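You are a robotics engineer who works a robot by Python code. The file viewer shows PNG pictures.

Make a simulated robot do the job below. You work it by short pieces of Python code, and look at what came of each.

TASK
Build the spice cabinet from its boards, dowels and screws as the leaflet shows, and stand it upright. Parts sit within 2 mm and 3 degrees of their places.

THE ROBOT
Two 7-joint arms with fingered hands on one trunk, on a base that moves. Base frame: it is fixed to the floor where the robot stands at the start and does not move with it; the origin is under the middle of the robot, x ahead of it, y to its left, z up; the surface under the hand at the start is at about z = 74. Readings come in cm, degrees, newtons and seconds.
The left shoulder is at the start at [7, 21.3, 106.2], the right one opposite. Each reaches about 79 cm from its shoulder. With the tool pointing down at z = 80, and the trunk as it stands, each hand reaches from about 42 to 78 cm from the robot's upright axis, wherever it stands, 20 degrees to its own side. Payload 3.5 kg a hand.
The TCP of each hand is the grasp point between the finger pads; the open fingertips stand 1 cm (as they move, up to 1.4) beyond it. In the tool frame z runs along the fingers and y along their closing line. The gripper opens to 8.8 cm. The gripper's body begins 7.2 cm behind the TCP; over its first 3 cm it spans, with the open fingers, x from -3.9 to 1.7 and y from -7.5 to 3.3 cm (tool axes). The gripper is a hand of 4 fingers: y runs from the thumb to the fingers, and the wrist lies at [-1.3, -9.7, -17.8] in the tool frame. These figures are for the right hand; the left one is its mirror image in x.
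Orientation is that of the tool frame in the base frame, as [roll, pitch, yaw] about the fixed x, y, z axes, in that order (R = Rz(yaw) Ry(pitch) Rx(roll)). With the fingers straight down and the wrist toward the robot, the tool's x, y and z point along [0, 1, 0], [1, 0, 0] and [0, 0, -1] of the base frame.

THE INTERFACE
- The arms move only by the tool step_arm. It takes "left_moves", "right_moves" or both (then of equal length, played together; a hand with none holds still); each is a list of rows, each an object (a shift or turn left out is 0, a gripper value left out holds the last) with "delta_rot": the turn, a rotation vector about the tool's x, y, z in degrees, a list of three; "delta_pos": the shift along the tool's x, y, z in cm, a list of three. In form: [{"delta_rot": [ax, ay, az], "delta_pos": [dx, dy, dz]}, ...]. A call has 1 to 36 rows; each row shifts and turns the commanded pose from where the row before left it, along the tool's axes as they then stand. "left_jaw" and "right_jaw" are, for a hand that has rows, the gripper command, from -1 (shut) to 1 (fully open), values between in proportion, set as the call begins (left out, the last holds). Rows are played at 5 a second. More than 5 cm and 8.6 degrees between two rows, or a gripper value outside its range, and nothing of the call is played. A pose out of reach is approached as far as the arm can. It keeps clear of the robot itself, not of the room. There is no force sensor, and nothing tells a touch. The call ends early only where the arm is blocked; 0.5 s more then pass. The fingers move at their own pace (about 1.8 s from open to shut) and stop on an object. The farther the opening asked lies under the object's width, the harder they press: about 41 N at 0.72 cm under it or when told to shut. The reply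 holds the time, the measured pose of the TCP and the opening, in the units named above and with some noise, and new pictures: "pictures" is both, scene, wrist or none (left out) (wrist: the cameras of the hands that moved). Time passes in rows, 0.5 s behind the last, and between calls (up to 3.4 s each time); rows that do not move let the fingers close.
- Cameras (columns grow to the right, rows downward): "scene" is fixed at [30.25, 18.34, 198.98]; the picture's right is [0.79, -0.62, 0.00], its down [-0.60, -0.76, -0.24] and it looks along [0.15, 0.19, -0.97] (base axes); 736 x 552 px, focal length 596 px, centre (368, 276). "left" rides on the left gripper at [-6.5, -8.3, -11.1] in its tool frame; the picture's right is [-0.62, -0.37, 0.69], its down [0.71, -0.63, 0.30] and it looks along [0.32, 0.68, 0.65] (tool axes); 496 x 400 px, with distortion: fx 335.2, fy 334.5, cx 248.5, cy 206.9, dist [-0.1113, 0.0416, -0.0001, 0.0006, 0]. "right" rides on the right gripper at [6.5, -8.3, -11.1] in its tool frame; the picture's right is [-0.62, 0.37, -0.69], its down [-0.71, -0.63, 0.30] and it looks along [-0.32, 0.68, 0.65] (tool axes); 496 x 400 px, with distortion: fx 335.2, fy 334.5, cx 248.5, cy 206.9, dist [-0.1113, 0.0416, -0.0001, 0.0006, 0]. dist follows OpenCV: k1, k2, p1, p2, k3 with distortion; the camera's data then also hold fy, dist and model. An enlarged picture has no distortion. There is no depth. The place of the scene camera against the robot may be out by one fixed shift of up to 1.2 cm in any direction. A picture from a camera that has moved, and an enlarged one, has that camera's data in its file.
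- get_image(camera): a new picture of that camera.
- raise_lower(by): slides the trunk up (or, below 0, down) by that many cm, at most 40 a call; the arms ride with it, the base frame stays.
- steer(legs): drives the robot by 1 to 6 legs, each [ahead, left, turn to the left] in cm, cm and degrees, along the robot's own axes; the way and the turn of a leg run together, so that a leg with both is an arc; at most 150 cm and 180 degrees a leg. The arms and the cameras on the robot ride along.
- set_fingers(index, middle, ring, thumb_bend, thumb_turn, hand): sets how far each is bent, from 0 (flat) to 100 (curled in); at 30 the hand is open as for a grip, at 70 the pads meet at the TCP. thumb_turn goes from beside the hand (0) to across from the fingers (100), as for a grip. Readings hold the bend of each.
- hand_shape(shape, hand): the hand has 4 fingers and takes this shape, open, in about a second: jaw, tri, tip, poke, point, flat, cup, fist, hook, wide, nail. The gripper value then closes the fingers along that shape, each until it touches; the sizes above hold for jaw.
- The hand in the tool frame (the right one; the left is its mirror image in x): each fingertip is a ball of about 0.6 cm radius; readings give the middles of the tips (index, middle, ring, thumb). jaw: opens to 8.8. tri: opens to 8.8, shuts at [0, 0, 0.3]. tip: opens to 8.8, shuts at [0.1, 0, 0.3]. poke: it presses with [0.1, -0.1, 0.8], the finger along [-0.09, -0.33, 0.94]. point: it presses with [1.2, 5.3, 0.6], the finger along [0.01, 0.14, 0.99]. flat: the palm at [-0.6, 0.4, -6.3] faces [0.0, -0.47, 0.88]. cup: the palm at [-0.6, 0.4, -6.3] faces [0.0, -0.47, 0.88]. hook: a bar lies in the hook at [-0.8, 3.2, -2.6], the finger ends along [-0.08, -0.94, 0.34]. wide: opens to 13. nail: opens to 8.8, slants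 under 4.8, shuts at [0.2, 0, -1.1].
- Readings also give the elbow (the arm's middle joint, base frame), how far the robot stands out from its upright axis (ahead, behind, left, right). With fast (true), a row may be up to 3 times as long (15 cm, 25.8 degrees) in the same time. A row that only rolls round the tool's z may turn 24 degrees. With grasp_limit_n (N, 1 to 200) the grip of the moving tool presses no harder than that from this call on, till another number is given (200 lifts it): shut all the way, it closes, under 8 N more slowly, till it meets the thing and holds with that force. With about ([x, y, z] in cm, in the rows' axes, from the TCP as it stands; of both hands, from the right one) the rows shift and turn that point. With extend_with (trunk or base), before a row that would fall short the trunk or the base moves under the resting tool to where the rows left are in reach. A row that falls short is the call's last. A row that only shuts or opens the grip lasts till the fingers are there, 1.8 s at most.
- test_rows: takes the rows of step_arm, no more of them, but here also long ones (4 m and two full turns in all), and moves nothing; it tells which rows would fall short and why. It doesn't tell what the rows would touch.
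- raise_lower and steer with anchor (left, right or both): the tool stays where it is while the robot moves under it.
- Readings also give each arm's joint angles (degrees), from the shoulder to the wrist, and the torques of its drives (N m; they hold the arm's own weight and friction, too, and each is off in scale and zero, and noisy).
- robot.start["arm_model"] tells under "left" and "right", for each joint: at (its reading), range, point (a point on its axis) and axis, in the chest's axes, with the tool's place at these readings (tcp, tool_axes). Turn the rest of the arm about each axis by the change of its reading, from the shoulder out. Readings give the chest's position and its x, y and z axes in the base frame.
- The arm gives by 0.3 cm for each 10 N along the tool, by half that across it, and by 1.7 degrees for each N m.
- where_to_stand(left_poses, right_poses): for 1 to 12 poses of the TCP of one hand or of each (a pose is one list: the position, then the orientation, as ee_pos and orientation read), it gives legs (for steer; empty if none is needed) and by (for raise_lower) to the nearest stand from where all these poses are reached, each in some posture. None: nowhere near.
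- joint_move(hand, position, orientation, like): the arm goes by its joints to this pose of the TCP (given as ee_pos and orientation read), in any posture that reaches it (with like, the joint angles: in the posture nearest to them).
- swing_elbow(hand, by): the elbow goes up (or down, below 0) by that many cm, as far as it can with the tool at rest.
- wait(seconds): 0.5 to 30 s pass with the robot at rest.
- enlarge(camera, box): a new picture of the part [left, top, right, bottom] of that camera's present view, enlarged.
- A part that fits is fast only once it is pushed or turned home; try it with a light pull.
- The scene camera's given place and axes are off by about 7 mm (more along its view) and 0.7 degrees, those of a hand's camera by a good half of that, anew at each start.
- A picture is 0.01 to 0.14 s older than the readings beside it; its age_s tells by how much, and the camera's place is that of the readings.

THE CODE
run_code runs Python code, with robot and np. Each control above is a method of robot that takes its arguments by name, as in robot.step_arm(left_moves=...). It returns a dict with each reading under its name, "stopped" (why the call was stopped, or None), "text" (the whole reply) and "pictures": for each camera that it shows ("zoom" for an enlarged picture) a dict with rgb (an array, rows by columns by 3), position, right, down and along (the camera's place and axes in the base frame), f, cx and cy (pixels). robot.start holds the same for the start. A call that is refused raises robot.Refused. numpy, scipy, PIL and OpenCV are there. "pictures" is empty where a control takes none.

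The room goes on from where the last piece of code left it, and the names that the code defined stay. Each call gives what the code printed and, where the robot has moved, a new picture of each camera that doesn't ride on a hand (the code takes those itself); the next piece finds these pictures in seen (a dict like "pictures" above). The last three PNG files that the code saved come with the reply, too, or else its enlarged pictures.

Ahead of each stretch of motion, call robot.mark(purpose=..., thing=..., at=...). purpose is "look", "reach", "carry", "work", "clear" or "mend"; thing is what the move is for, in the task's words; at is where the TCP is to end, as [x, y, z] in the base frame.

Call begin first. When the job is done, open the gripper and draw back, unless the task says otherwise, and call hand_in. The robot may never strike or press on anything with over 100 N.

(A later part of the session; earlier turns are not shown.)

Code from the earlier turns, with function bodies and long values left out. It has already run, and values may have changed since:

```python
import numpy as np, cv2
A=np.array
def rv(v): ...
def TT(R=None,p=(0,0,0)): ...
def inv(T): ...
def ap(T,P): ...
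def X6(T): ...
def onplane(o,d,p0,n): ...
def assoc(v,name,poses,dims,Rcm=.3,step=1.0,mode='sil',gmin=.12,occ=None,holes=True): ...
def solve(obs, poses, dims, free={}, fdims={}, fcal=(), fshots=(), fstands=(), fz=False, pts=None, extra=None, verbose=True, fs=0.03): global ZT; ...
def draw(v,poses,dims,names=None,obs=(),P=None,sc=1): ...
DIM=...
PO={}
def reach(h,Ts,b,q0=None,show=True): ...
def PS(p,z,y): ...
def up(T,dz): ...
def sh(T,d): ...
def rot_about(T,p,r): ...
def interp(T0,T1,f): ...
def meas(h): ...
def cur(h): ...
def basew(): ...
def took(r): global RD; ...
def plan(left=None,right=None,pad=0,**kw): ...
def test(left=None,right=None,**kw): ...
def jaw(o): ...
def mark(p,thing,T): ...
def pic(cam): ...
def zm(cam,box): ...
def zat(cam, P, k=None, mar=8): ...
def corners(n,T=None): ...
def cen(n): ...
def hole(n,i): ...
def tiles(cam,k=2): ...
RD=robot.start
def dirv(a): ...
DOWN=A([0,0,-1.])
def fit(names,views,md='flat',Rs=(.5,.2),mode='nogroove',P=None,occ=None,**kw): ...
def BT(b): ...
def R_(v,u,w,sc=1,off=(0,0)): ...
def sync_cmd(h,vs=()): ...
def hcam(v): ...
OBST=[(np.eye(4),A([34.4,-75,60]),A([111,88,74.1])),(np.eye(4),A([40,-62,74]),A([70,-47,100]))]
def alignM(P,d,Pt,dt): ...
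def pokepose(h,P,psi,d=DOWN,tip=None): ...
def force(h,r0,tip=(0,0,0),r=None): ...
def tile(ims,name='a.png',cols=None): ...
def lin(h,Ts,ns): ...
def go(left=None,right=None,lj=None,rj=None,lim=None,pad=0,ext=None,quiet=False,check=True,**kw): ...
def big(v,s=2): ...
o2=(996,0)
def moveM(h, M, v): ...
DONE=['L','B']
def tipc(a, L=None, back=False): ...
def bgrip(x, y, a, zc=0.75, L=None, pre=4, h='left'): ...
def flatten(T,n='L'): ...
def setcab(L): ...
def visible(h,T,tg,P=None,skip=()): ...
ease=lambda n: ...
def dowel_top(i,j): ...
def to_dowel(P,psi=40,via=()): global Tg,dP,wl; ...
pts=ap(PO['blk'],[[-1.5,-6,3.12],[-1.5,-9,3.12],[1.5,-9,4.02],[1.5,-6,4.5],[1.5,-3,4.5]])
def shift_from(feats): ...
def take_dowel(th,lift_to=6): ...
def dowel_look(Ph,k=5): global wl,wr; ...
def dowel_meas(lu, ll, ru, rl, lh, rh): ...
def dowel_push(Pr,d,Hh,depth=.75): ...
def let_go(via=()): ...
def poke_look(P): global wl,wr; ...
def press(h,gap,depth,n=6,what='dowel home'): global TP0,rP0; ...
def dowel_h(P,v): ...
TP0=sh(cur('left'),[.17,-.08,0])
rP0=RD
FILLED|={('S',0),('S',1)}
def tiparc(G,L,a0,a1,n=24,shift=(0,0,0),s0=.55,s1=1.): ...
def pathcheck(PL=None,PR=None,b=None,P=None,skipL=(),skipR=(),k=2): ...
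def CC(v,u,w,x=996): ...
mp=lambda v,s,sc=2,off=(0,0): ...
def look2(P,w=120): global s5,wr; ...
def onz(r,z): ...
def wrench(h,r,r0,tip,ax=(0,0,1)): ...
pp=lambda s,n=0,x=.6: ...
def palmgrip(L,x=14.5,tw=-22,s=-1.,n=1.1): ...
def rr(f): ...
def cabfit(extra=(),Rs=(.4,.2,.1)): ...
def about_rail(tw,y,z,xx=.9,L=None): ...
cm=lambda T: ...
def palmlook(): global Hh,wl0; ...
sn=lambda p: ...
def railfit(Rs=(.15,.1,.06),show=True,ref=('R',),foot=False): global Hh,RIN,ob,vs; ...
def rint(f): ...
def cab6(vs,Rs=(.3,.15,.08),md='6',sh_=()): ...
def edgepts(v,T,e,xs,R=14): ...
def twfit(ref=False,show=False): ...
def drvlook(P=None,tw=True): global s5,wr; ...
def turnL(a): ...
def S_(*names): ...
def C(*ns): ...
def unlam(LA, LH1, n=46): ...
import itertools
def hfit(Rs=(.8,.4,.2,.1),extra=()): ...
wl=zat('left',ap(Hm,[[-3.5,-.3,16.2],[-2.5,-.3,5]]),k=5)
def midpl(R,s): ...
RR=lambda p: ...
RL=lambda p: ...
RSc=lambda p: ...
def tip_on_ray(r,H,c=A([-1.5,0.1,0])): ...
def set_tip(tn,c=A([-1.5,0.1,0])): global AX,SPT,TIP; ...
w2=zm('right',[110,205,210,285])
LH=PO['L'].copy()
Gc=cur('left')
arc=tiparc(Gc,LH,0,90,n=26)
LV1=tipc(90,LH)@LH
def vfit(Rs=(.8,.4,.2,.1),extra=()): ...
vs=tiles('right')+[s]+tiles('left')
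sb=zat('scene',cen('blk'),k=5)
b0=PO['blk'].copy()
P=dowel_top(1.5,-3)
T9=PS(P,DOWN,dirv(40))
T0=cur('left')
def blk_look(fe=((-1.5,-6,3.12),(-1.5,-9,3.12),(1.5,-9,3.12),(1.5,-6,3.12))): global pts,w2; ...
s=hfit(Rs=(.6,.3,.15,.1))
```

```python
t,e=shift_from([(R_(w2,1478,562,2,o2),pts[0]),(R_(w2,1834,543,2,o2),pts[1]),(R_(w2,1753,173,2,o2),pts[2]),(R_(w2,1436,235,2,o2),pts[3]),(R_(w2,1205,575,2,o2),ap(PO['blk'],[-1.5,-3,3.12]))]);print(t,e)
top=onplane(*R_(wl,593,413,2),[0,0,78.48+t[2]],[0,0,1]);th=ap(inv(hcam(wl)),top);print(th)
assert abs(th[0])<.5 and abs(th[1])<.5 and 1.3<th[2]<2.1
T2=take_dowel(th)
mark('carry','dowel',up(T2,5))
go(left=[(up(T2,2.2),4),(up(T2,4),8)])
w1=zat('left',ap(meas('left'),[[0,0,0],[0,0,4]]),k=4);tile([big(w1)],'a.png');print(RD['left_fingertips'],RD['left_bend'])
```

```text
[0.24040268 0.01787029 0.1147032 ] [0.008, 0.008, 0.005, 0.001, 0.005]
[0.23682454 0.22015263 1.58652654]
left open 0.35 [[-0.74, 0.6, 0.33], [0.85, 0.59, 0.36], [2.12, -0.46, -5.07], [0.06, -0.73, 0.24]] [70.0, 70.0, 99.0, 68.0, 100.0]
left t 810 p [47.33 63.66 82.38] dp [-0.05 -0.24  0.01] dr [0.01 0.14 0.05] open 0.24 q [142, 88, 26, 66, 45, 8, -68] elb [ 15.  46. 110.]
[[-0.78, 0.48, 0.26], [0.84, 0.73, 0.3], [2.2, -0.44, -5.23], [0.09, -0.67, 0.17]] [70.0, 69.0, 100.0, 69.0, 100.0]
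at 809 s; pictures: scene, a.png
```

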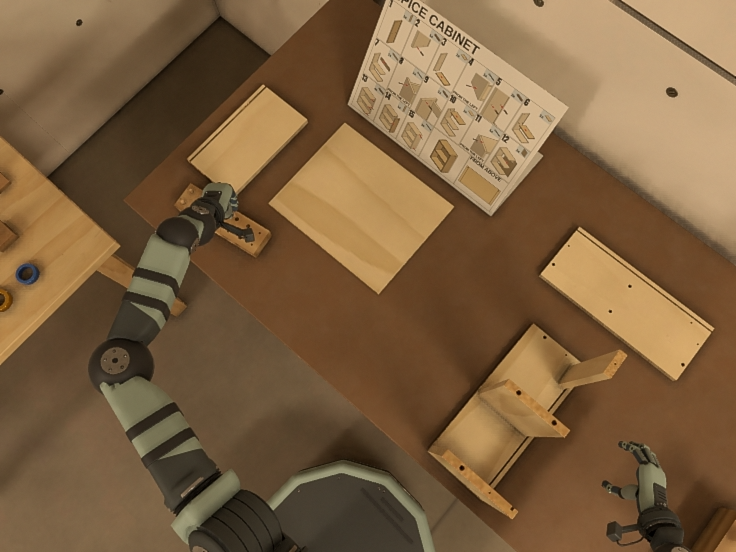

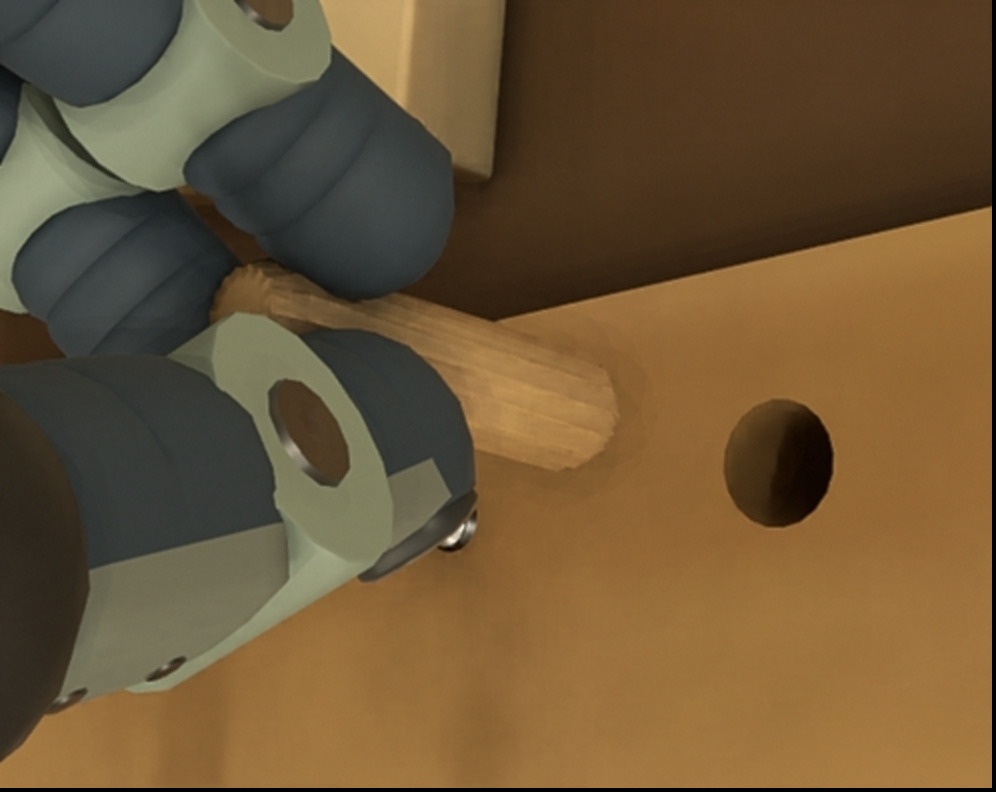

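```python
Ph=hole('L',1);print(Ph);psi=-45
Th=PS(Ph+[0,0,3.8],DOWN,dirv(psi))@TT(None,[0,-.2,0]);T0=cur('left')
W=[up(sh(interp(T0,Th,.25),[2,0,0]),5),up(sh(interp(T0,Th,.78),[3,0,0]),5),up(Th,3.5),(Th,8)]
PL=A(plan(left=W,v=24)['left']);Tr=sh(cur('right'),[-3,1.5,0]);PR=A([interp(cur('right'),Tr,f) for f in ease(len(PL))])
pathcheck(PL,PR,skipL=('L',));print(reach('left',[Th,pokepose('left',Ph+[0,0,-1],psi)],basew(),RD['left_joint angles']));print(visible('right',Tr,A([Ph,Ph+[0,0,4]]),PO,()))
test(left=PL,right=PR)
```

```text
[70.58365109 -2.03161003 75.48455114]
margin L [38, 34, 32, 35, 40, 46, 51, 43, 31, 28, 28]
margin R [52, 51, 50, 49, 48, 46, 45, 44, 43, 43, 43]
world L [5, 7, 11, 11, 11, 10, 8, 3, 3, 3, 3]
world R [3, 3, 3, 3, 3, 4, 4, 4, 4, 4, 4]
pair [56, 56, 56, 53, 46, 39, 33, 25, 20, 19, 19]
 q [ 93.   4.  41.  38.  14. -27. -62.] err 0.0 mar 27 elb [ 39.  15. 109.] wr [64.  6. 97.]
 q [ 81.  15.  50.  43.  -8. -17. -68.] err 0.0 mar 38 elb [ 38.  21. 103.] wr [62. 11. 89.]
26.841782327805987
True
20 rows: every row is in reach
left fingertips at the last pose, as now bent (base frame): [[69.2, 9.3, 79.0], [70.3, 10.5, 79.0], [70.1, 12.3, 84.5], [68.8, 10.8, 79.1]]
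right fingertips at the last pose, as now bent (base frame): [[61.0, -11.4, 83.7], [61.5, -12.6, 83.1], [62.2, -13.8, 82.8], [54.2, -14.9, 82.5]]
at 809 s; pictures: scene
```

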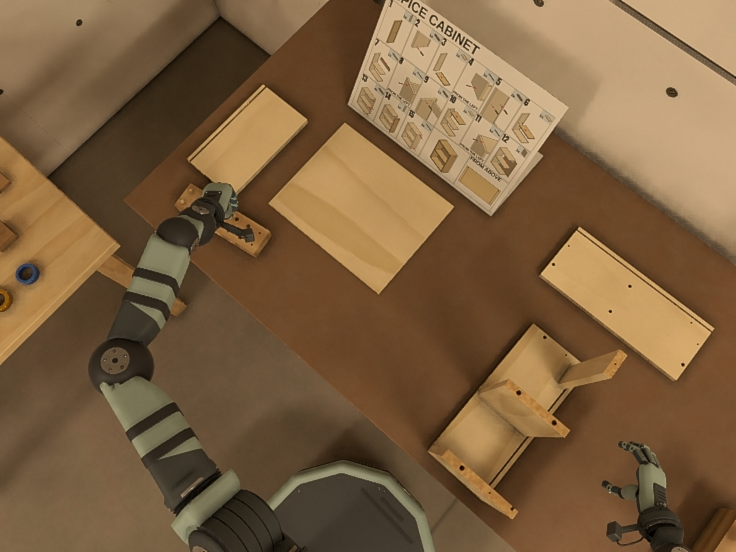

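```python
mark('carry','dowel',Th)
go(left=PL,right=PR);dowel_look(Ph);print(RD['left_fingertips'])
```

```text
left t 815 p [70.31 -1.99 79.48] dp [-0.13 -0.1   0.2 ] dr [ 0.14 -0.14  0.15] open 0.05 q [94, 6, 44, 42, 17, -24, -64] elb [ 39.  16. 110.]
right t 815 p [ 54.92 -23.45  83.32] dp [ 0.14 -0.03  0.17] dr [ 0.18  0.05 -0.37] open 6.27 q [98, 55, 60, 102, 16, 2, -56] elb [ 24. -49. 111.]
[[-0.75, 0.54, 0.45], [0.84, 0.73, 0.3], [2.1, -0.58, -4.79], [0.04, -0.79, 0.31]]
at 815 s; pictures: scene, a.png
```

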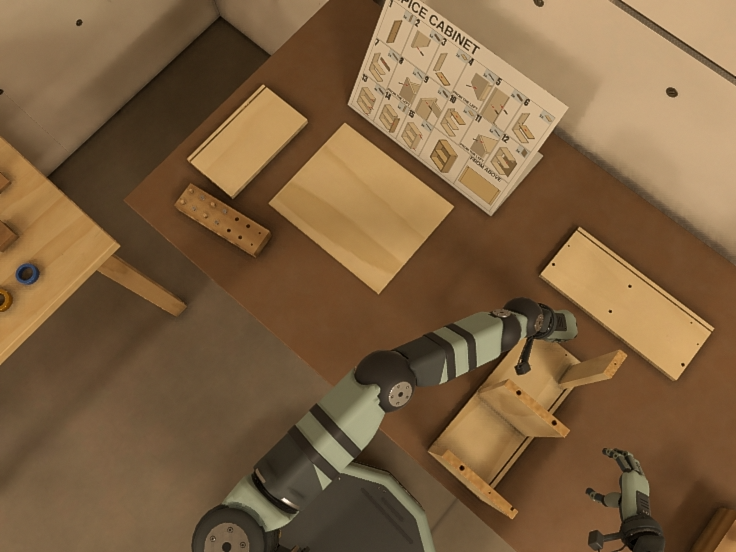

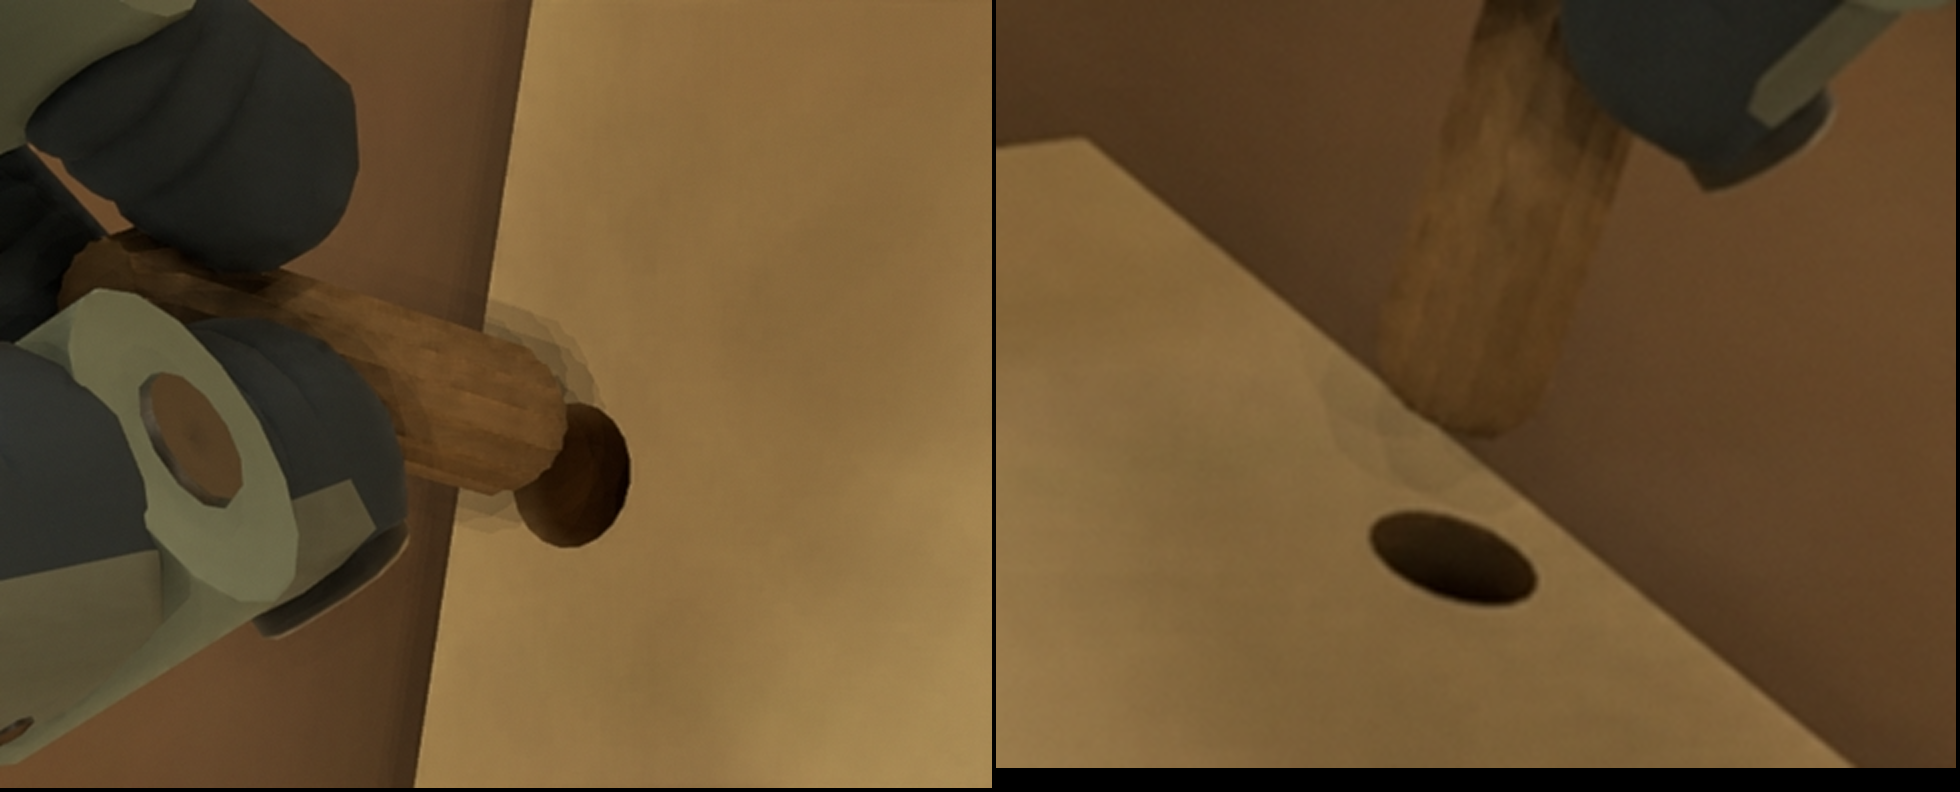

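```python
Pr,d,Hh=dowel_meas([(300,272),(530,349)],[(405,464),(495,494)],[(1453,100),(1378,345)],[(1620,170),(1546,396)],(573,475),(1453,558))
```

```text
dir [-0.068  0.045 -0.997] lean 4.7 rim-hole [-0.41 -0.15  1.17] [0.002 0.002 0.023 0.023] hole [70.67 -2.03 75.59] in hand [-0.02 -0.09  2.66] [-0.017 -0.083  0.996]
at 815 s; pictures: none, as the robot has not moved
```

```python
T1=moveM('left',alignM(Pr,d,Hh+[0,0,.45],DOWN),wl)
go(left=lin('left',[T1],[4]));dowel_look(Ph)
```

```text
left t 816 p [70.72 -1.72 78.63] dp [ 0.05 -0.1   0.07] dr [ 0.05 -0.06 -0.09] open 0.05 q [94, 9, 45, 48, 12, -18, -66] elb [ 39.  18. 109.]
at 816 s; pictures: scene, a.png
```

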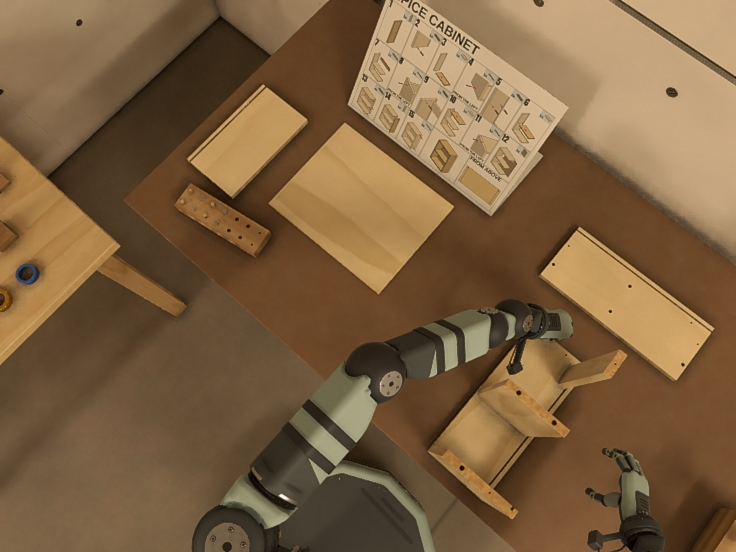

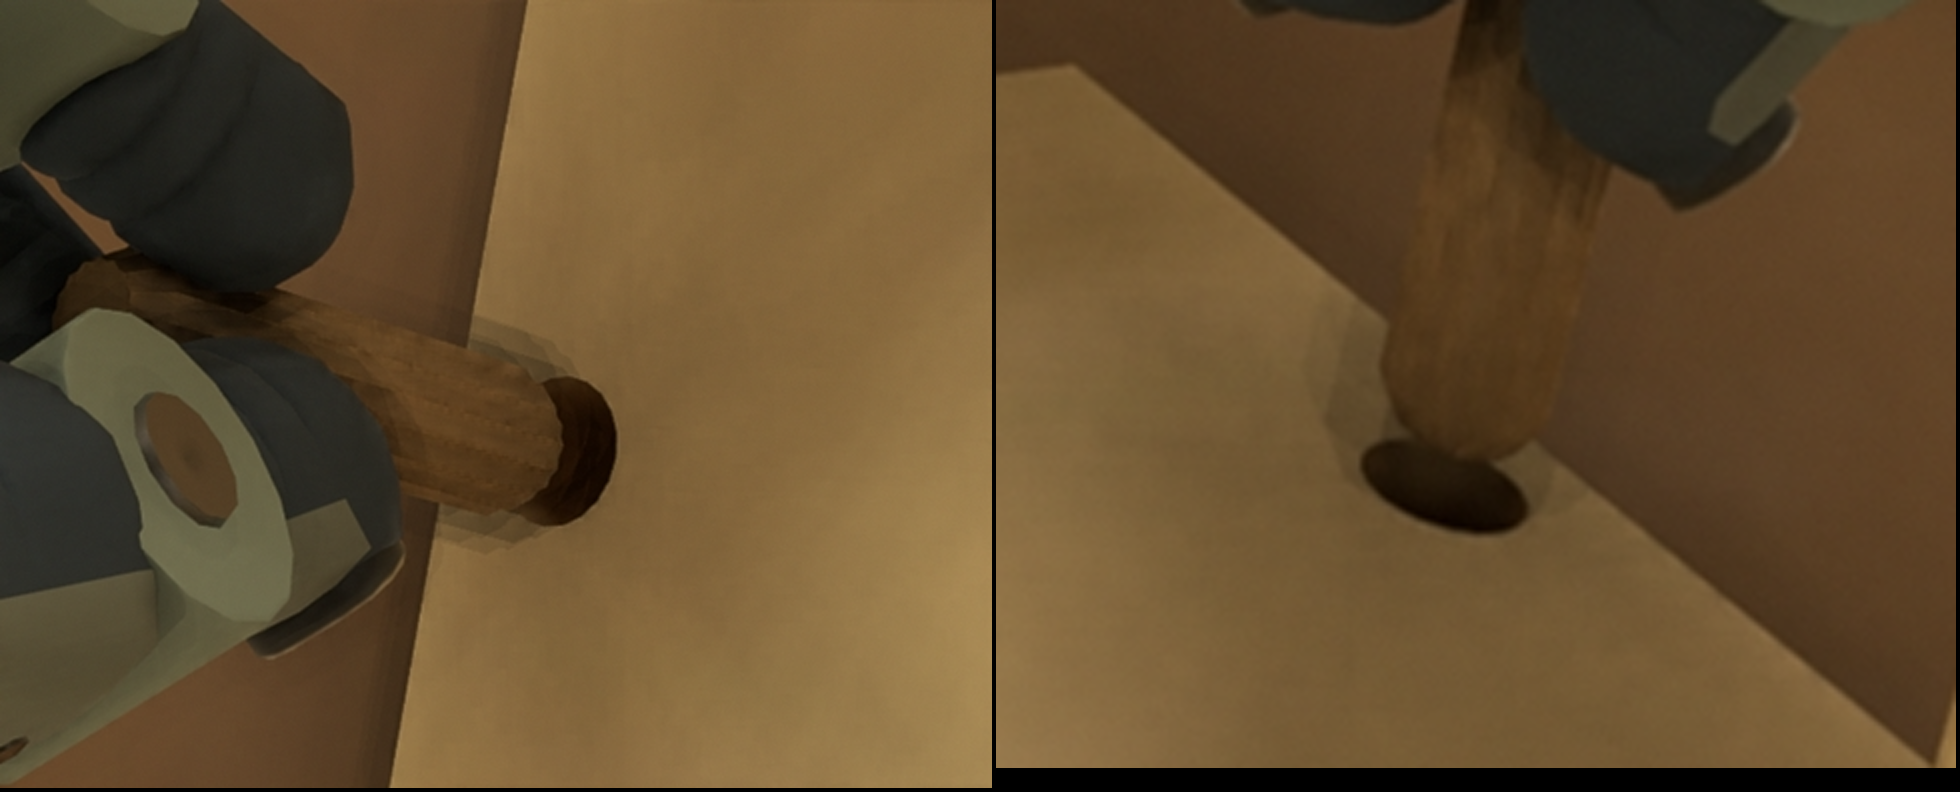

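```python
Pr,d,Hh=dowel_meas([(295,292),(524,369)],[(400,484),(490,513)],[(1440,110),(1381,372)],[(1606,180),(1552,415)],(559,451),(1445,486))
assert np.linalg.norm((Pr-Hh)[:2])<.3 and -d[2]>.995
dowel_push(Pr,d,Hh,.6)
```

```text
dir [-0.011 -0.001 -1.   ] lean 0.7 rim-hole [0.01 0.03 0.47] [0.093 0.093 0.055 0.055] hole [70.73 -1.92 75.55] in hand [0.04 0.   2.65] [-0.024 -0.088  0.996]
left t 818 p [70.59 -1.74 77.61] dp [-0.04 -0.09  0.12] dr [ 0.01 -0.12 -0.1 ] open 0.05 q [92, 9, 45, 48, 11, -17, -66] elb [ 40.  18. 109.]
[[-0.75, 0.54, 0.45], [0.85, 0.59, 0.3], [2.1, -0.58, -4.79], [0.04, -0.79, 0.31]]
at 818 s; pictures: scene, a.png
```

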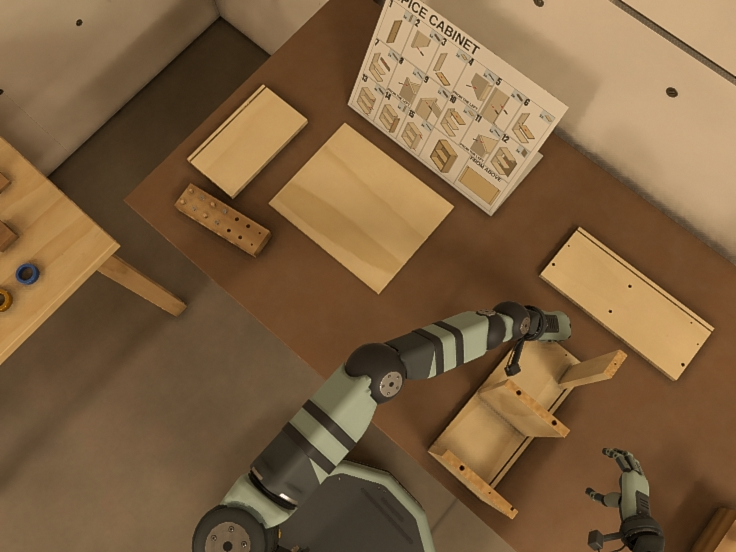

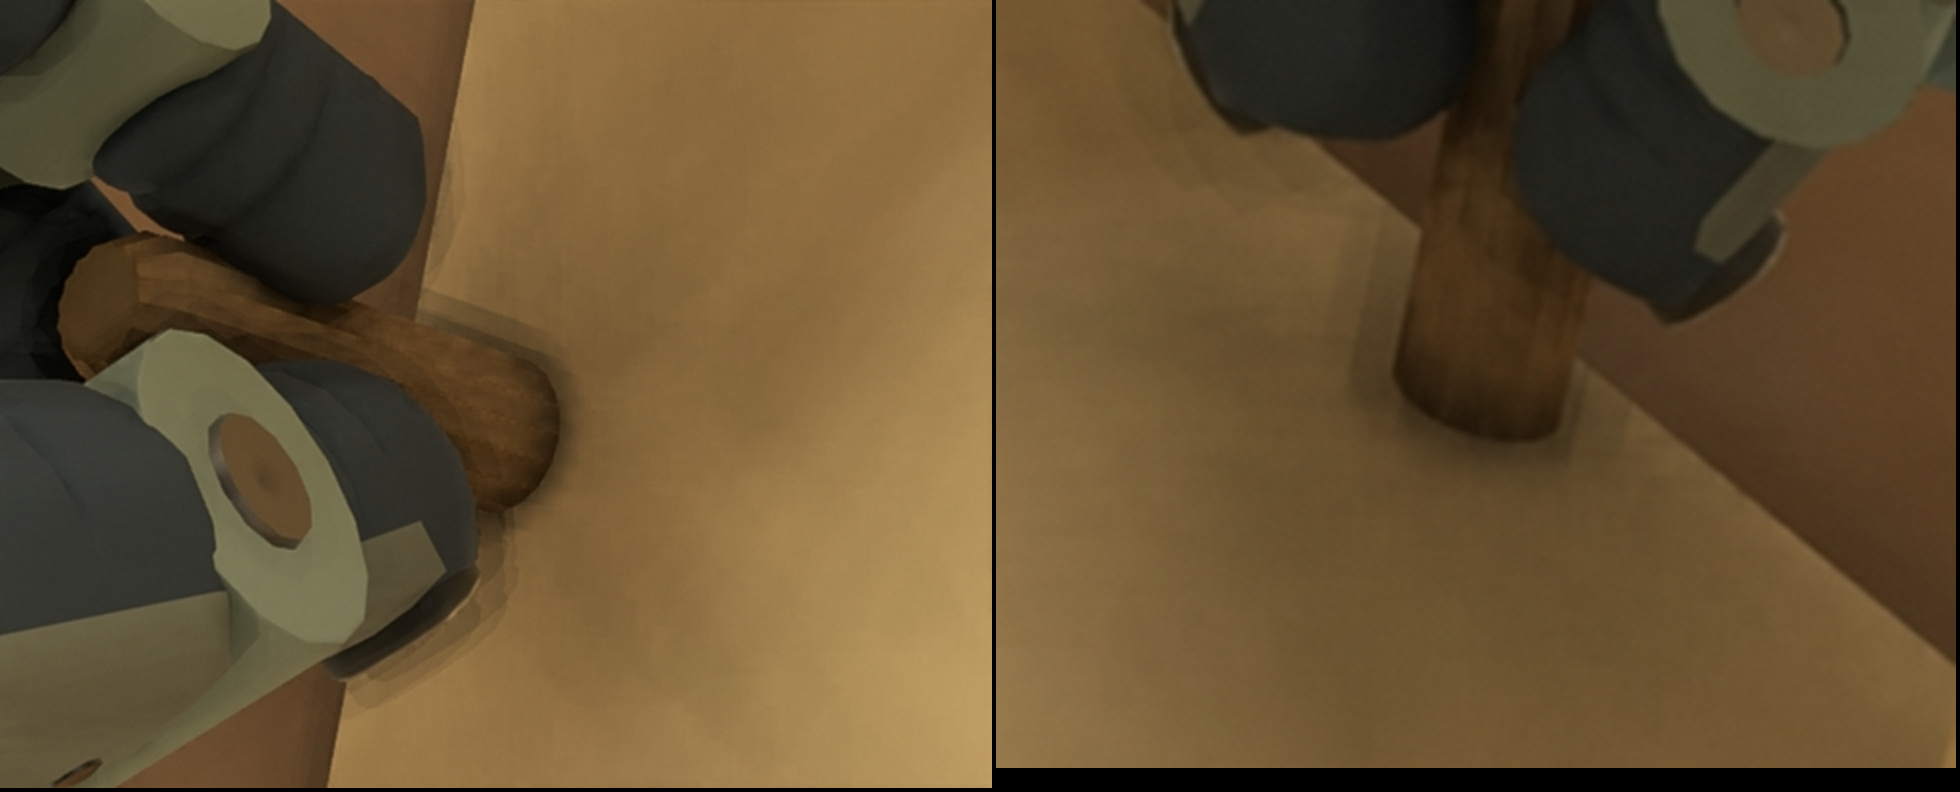

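```python
FILLED.add(('L',1))
let_go();sync_cmd('left')
Tp=pokepose('left',Hh+[0,0,2.7],psi)
took(robot.hand_shape(shape='poke',hand='left'))
mark('reach','dowel (to press it home)',Tp)
go(left=[(up(Tp,1.0),5)],pad=1)
ft=poke_look(Hh+[0,0,2.7]);print(ft,Hh,RD['left_fingertips'][0])
```

```text
left t 825 p [70.7  -1.69 80.1 ] dp [-0.05 -0.01  0.08] dr [ 0.08  0.13 -0.05] open 0.03 q [89, 20, 53, 55, -2, -14, -70] elb [ 39.  23. 108.]
[70.49336786 -1.98239471 79.75255769] [70.73457484 -1.92181566 75.54588696] [-0.2, -0.05, 0.3]
at 825 s; pictures: scene, a.png
```

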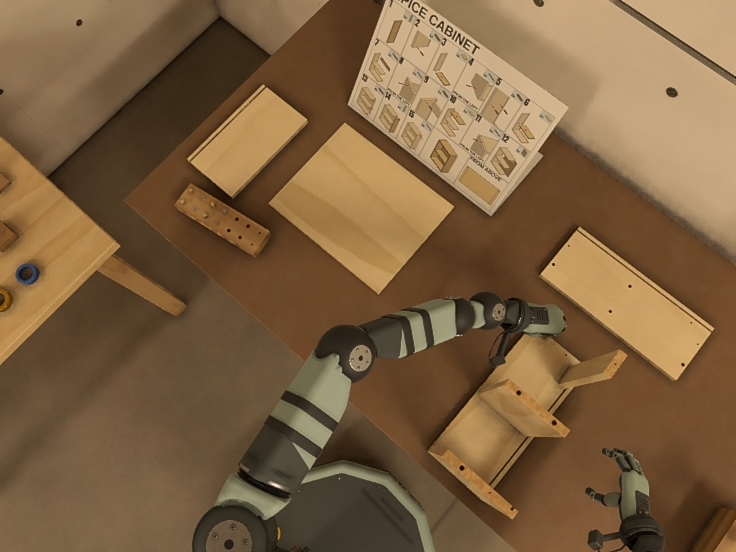

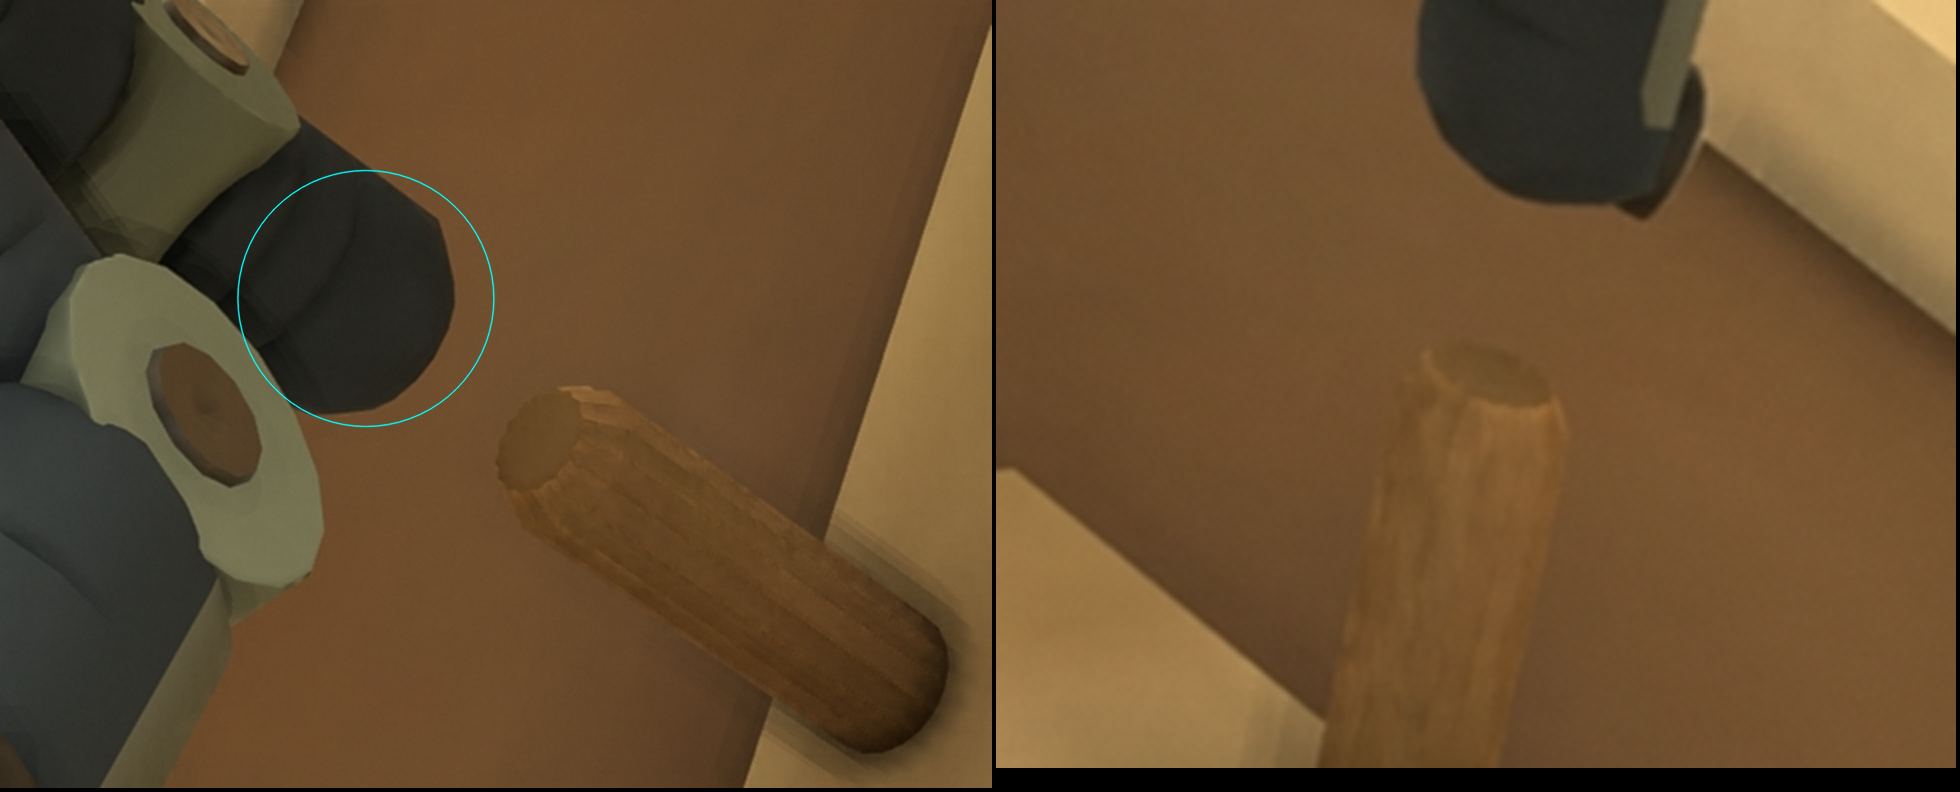

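```python
press('left',.9,2.7,n=8)
wr=zat('right',Hh+[0,0,1.2],k=6);tile([dowel_h(Hh,wr)],'a.png')
```

```text
F [  1.1   0.1 -22.3] moved [ 0.46 -0.1  -2.14] [-0.2, -0.21, 0.15]
at 827 s; pictures: scene, a.png
```

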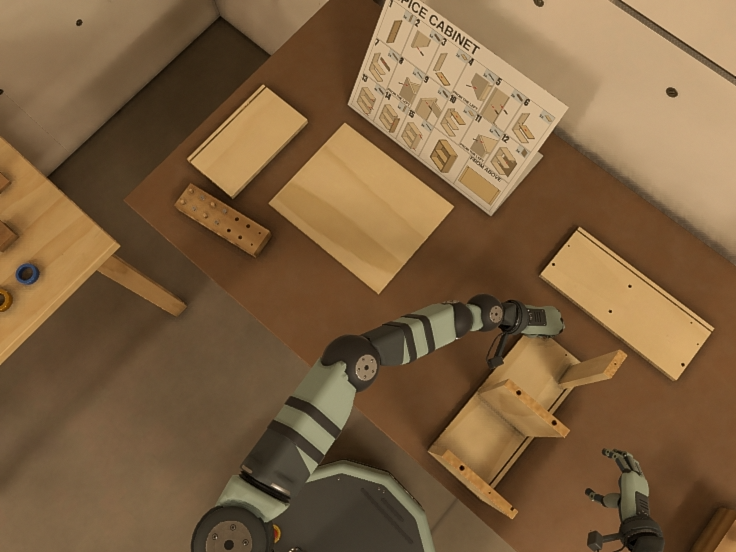

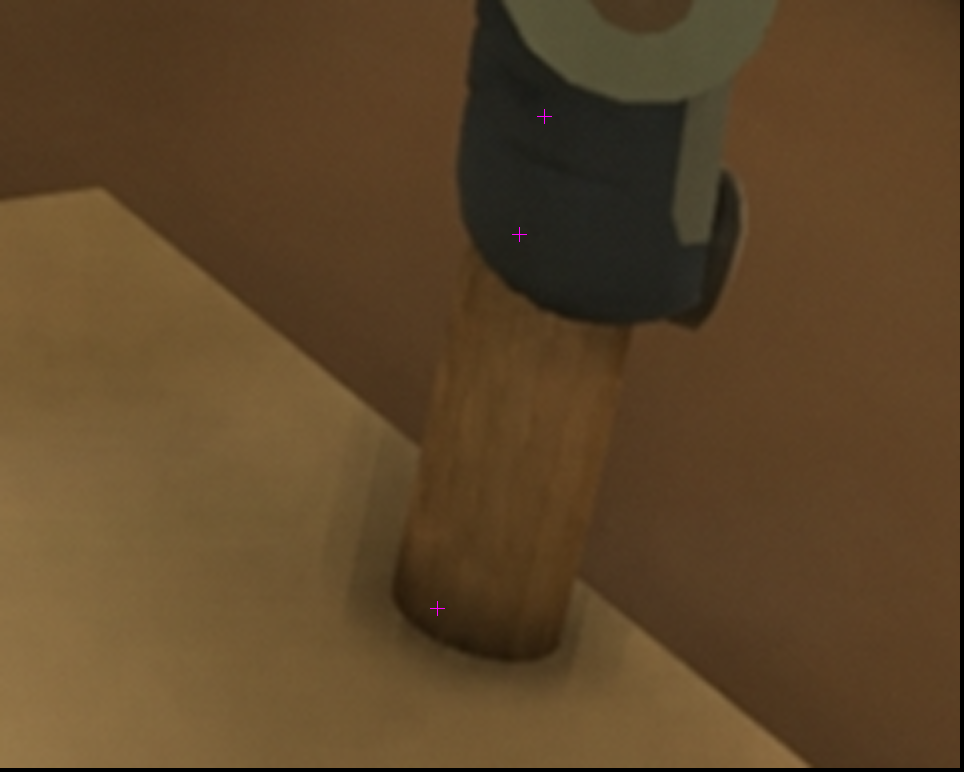

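```python
go(left=lin('left',[sh(TP0,[-.3,0,-4.2])],[3]),pad=1,quiet=True);print(force('left',rP0),(meas('left')[:3,3]-TP0[:3,3]).round(2))
mark('clear','dowel',up(TP0,4))
go(left=[(up(TP0,0),8),up(TP0,3)])
w3=zat('right',Hh+[0,0,1.2],k=6);w4=zat('left',Hh+[0,0,1.2],k=5);tile([dowel_h(Hh,w3),big(w4)],'a.png')
```

```text
[  1.7  -1.8 -30.2] [ 0.12 -0.24 -2.23]
left t 830 p [70.92 -1.77 83.  ] dp [ 0.17 -0.09 -0.02] dr [ 0.08  0.27 -0.06] open 0.03 q [93, 22, 55, 59, 3, -14, -70] elb [ 39.  24. 109.]
at 830 s; pictures: scene, a.png
```

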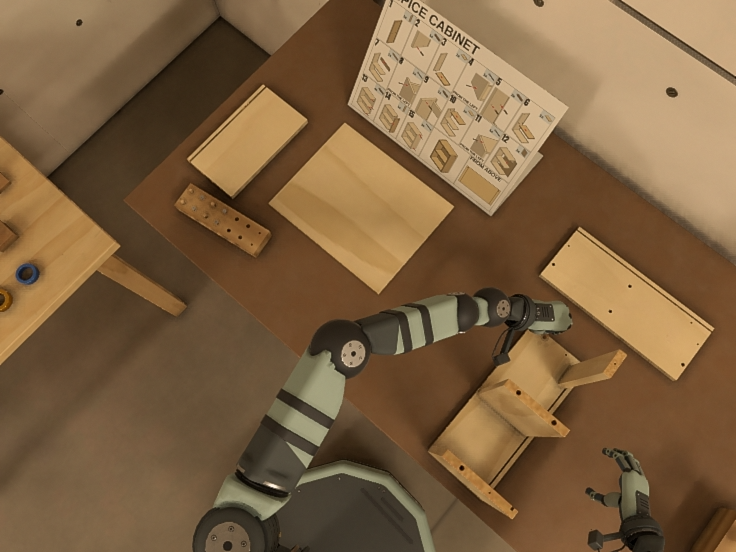

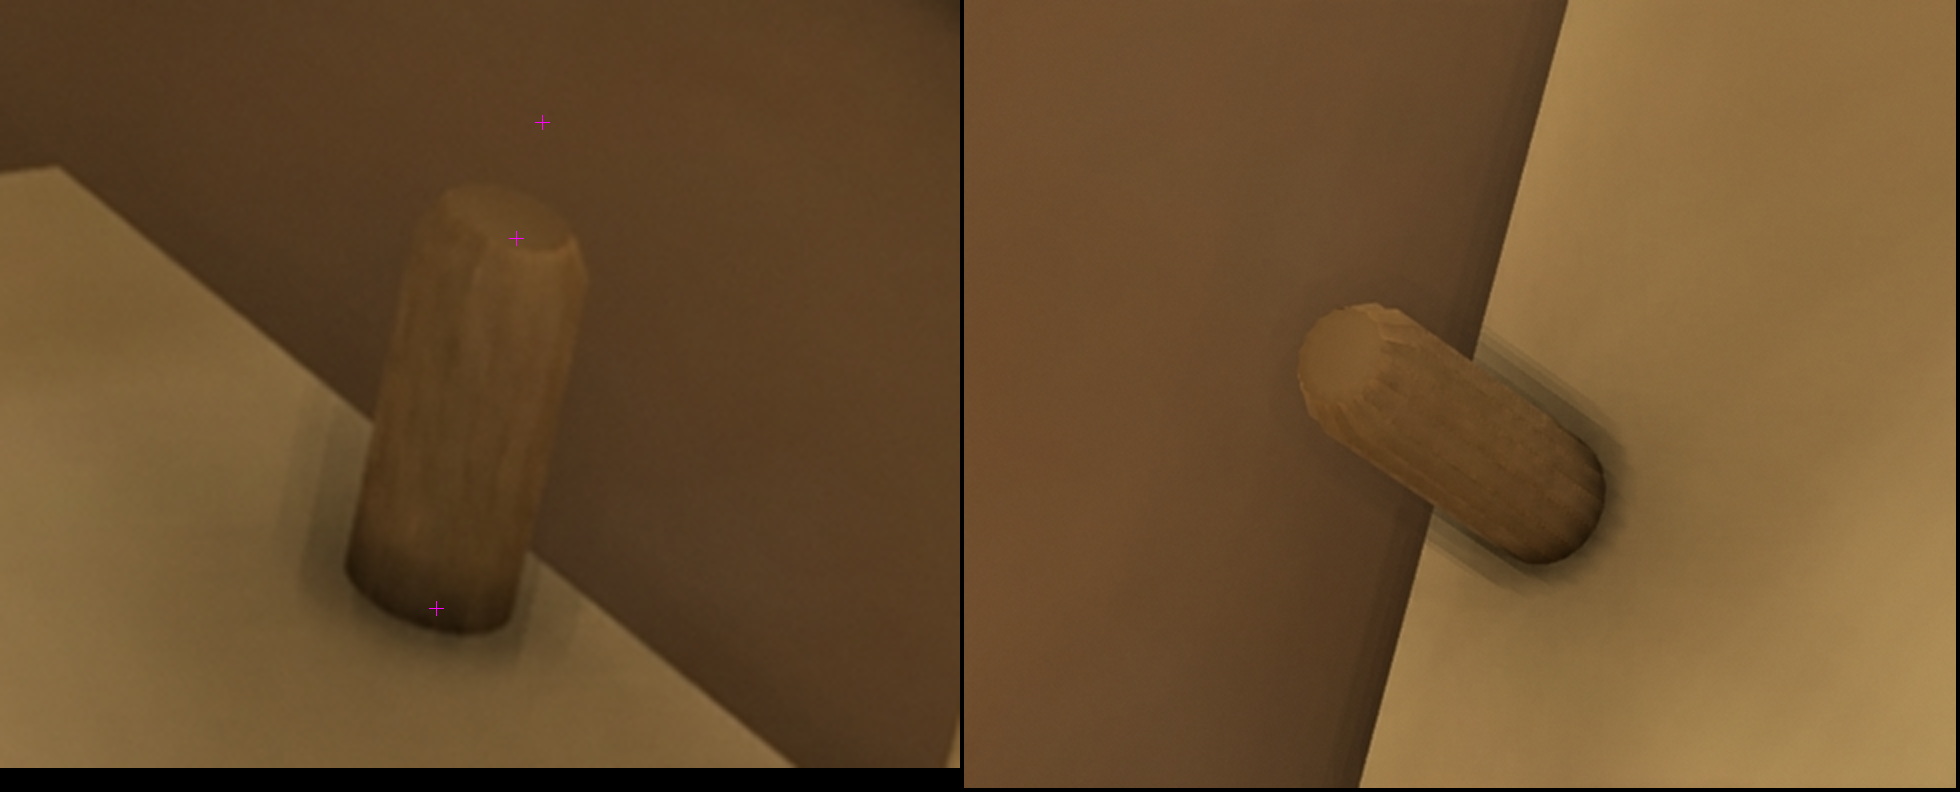

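```python
print({k:v for k,v in RD.items() if 'stands' in k or 'out' in k})
PO['T']=flatten(PO['T'],'T');st=zat('scene',corners('T'),k=4);fit(['T'],[st],md='flat',Rs=(.3,.1),mode='sil');T0_=PO['T'].copy();print(cen('T'),T0_[:3,0])
def Tarc(th,rho,T=None):
    T=T0_ if T is None else T;c=ap(T,[14-rho,7,33.25]);return rot_about(T,c,[0,0,-th])
GT=bgrip(23.1,7.35,90,zc=33.25,pre=4,L=np.eye(4))
def Tpose(P,phi,psi):
    # board with TCP at P, hand heading psi, pitched down by phi, groove face toward the thumb
    z=dirv(psi)*np.cos(np.radians(phi))+DOWN*np.sin(np.radians(phi));y=DOWN*np.cos(np.radians(phi))-dirv(psi)*np.sin(np.radians(phi))
    return PS(P,z,y)@TT(rv([0,0,4]))
Tov=Tarc(55,9);G=Tov@GT;print(G.round(2),np.abs(Tpose(G[:3,3],0,-55)-G).max())
res=[]
for bu,bv,ba,bz in itertools.product((10,15),(42,50,56),(-20,0,20),(100,112)):
    bb=[bu,bv,ba,bz]
    m1=reach('left',[sh(G,-G[:3,2]*7),G,Tpose(G[:3,3]+[0,0,9],20,-55)],bb,show=False)
    print(bb,round(m1),end=' | ')
```

```text
{"left joints allow a turn about the tool's z of": [30.0, -90.0], 'stands out': [73.0, 26.5, 37.8, 51.7]}
edges 217 med 0.011 p90 0.026 | pts 0 med 0.000 max 0.000
[63.0843036  75.93001513 74.73455114] [-1.00000000e+00  3.06941092e-05  0.00000000e+00]
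[[-8.200e-01  6.000e-02  5.700e-01  6.199e+01]
 [-5.700e-01  4.000e-02 -8.200e-01  9.096e+01]
 [-7.000e-02 -1.000e+00  0.000e+00  7.473e+01]
 [ 0.000e+00  0.000e+00  0.000e+00  1.000e+00]] 2.5143412514583297e-05
[10, 42, -20, 100] 26 | [10, 42, -20, 112] -13 | [10, 42, 0, 100] 33 | [10, 42, 0, 112] -11 | [10, 42, 20, 100] -4 | [10, 42, 20, 112] -40 | [10, 50, -20, 100] 24 | [10, 50, -20, 112] 34 | [10, 50, 0, 100] 33 | [10, 50, 0, 112] 47 | [10, 50, 20, 100] 53 | [10, 50, 20, 112] 7 | [10, 56, -20, 100] 22 | [10, 56, -20, 112] 39 | [10, 56, 0, 100] 32 | [10, 56, 0, 112] 52 | [10, 56, 20, 100] 53 | [10, 56, 20, 112] 48 | [15, 42, -20, 100] 25 | [15, 42, -20, 112] -5 | [15, 42, 0, 100] 28 | [15, 42, 0, 112] 7 | [15, 42, 20, 100] 34 | [15, 42, 20, 112] -15 | [15, 50, -20, 100] 25 | [15, 50, -20, 112] 32 | [15, 50, 0, 100] 26 | [15, 50, 0, 112] 42 | [15, 50, 20, 100] 48 | [15, 50, 20, 112] 44 | [15, 56, -20, 100] 25 | [15, 56, -20, 112] 32 | [15, 56, 0, 100] 26 | [15, 56, 0, 112] 42 | [15, 56, 20, 100] 48 | [15, 56, 20, 112] 56 |
at 830 s; pictures: 2667_zoom.png
```

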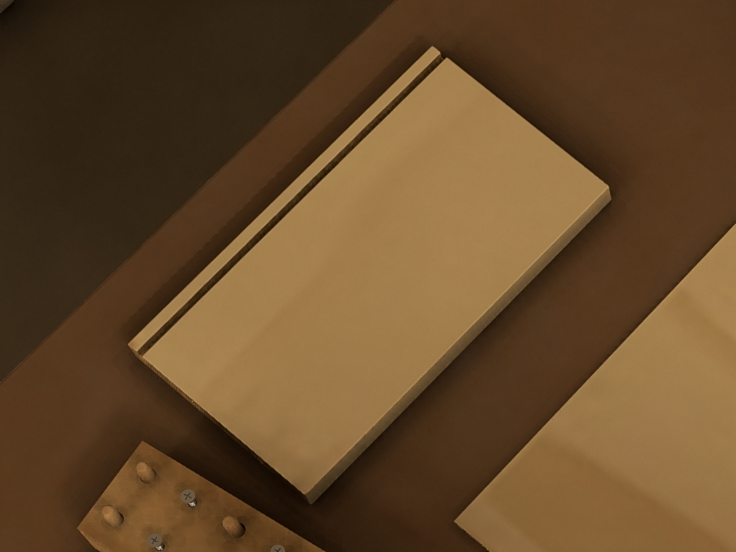

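```python
s=pic('scene')
for nm,p,z in(('wall a',(50,177),0),('wall b',(220,17),0),('wall c',(270,55),0),('leg foot',(182,311),0),('tbl2 corner',(120,245),74),('tbl2 b',(0,138),74),('tbl2 c',(0,360),74),('tbl corner',(124,200),74),('tbl left',(330,3),74)):
    print(nm,onz(R_(s,*p),z).round(1))
z1=zm('scene',[250,420,450,552]);z2=zm('scene',[0,130,300,355]);tile([z1['rgb'],z2['rgb']],'a.png')
for p in((272,500),(300,470),(345,460),(390,472),(420,500),(433,545)): print([ap(inv(BT(basew())),onz(R_(s,*p),z))[:2].round(0).tolist() for z in(15,30)],end=' ')
```

```text
wall a [ 23.9 159.    0. ]
wall b [112.2 159.5   0. ]
wall c [112.5 133.    0. ]
leg foot [20.5 87.4  0. ]
tbl2 corner [26.7 80.1 74. ]
tbl2 b [ 26.3 120.3  74. ]
tbl2 c [-7.  80.7 74. ]
tbl corner [34.6 87.2 74. ]
tbl left [103.1  86.6  74. ]
[[-3.0, 25.0], [-1.0, 25.0]] [[8.0, 26.0], [10.0, 25.0]] [[19.0, 18.0], [20.0, 18.0]] [[26.0, 7.0], [27.0, 8.0]] [[27.0, -5.0], [27.0, -3.0]] [[21.0, -16.0], [22.0, -13.0]]
at 830 s; pictures: a.png
```

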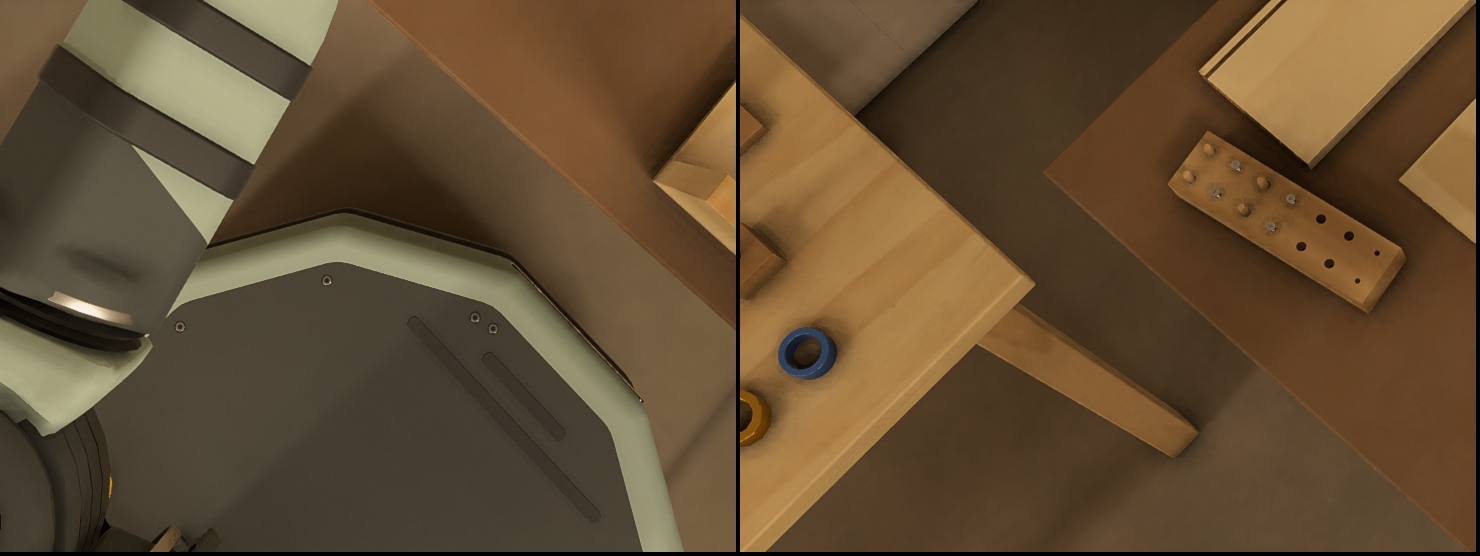

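```python
OBST.append((np.eye(4),A([-60,80,60.]),A([26.7,160,79.])))
def raise_path(keys,n=3):
    Ts=[];keys=A(keys,float)
    for a,b_ in zip(keys[:-1],keys[1:]):
        for f in np.arange(n)/n: x=a+(b_-a)*f;Ts.append(Tpose(x[:3],x[3],x[4]))
    x=keys[-1];return Ts+[Tpose(x[:3],x[3],x[4])]
g=G[:3,3]
for bb in([10,50,0,108],[10,50,15,108],[5,50,10,112],[10,50,10,118]):
    print(bb)
    q0=None
    for keys in(
      [[*g,0,-55],[g[0]+1,g[1]-2,88,35,-55],[64,82,97,70,-60],[62,78,101,88,-100],[58,72,101,90,-140],[56,68,101,90,-180]],
      [[*g,0,-55],[g[0]+1,g[1]-2,88,35,-55],[62,84,97,60,-65],[58,80,101,75,-105],[56,74,102,85,-145],[56,68,101,90,-180]],
      [[*g,0,-55],[g[0],g[1]-2,88,30,-55],[58,84,96,50,-75],[54,78,100,65,-110],[52,72,102,80,-150],[52,66,101,90,-180]]):
        Ts=[sh(G,-G[:3,2]*7)]+raise_path(keys,2)
        print(round(reach('left',Ts,bb,show=False)),end=' ')
reach('left',Ts,[10,50,10,112])
```

```text
[10, 50, 0, 108]
16 13 10 [10, 50, 15, 108]
6 20 19 [5, 50, 10, 112]
-3 -3 -3 [10, 50, 10, 118]
-5 -5 -5  q [ 61.  50.  82.  35.  26. -61.  34.] err 0.0 mar 33 elb [ 28.  96. 102.] wr [ 46. 110.  84.]
 q [ 63.  49.  79.  46.  18. -51.  45.] err 0.0 mar 44 elb [ 29.  96. 102.] wr [ 50. 104.  84.]
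 q [ 88.  56.  65.  69.  34. -33.  49.] err 0.0 mar 50 elb [ 28.  98. 110.] wr [ 52. 101.  95.]
 q [112.  49.  48.  78.  45. -30.  59.] err 0.0 mar 39 elb [ 30.  96. 118.] wr [ 54.  97. 105.]
 q [126.  39.  35.  84.  48. -35.  59.] err 0.0 mar 36 elb [ 31.  93. 124.] wr [ 55.  92. 111.]
 q [135.  30.  31.  89.  53. -38.  55.] err 0.0 mar 31 elb [ 31.  89. 129.] wr [ 55.  87. 116.]
 q [139.  25.  32.  95.  56. -36.  43.] err 0.0 mar 28 elb [ 31.  86. 131.] wr [ 54.  83. 118.]
 q [144.  22.  37. 103.  60. -31.  33.] err 0.0 mar 24 elb [ 30.  85. 133.] wr [ 52.  78. 120.]
 q [146.  22.  45. 111.  63. -22.  23.] err 0.0 mar 21 elb [ 29.  84. 134.] wr [ 49.  73. 121.]
 q [146.  25.  53. 119.  64. -13.  12.] err 0.0 mar 20 elb [ 28.  85. 134.] wr [ 46.  71. 121.]
 q [143.  27.  59. 124.  63.  -4.   4.] err 0.0 mar 20 elb [ 29.  86. 133.] wr [ 44.  69. 120.]
 q [138.  30.  65. 128.  60.   4.  -6.] err 0.0 mar 16 elb [ 30.  88. 131.] wr [ 42.  68. 119.]
at 830 s; pictures: none, as the robot has not moved
```

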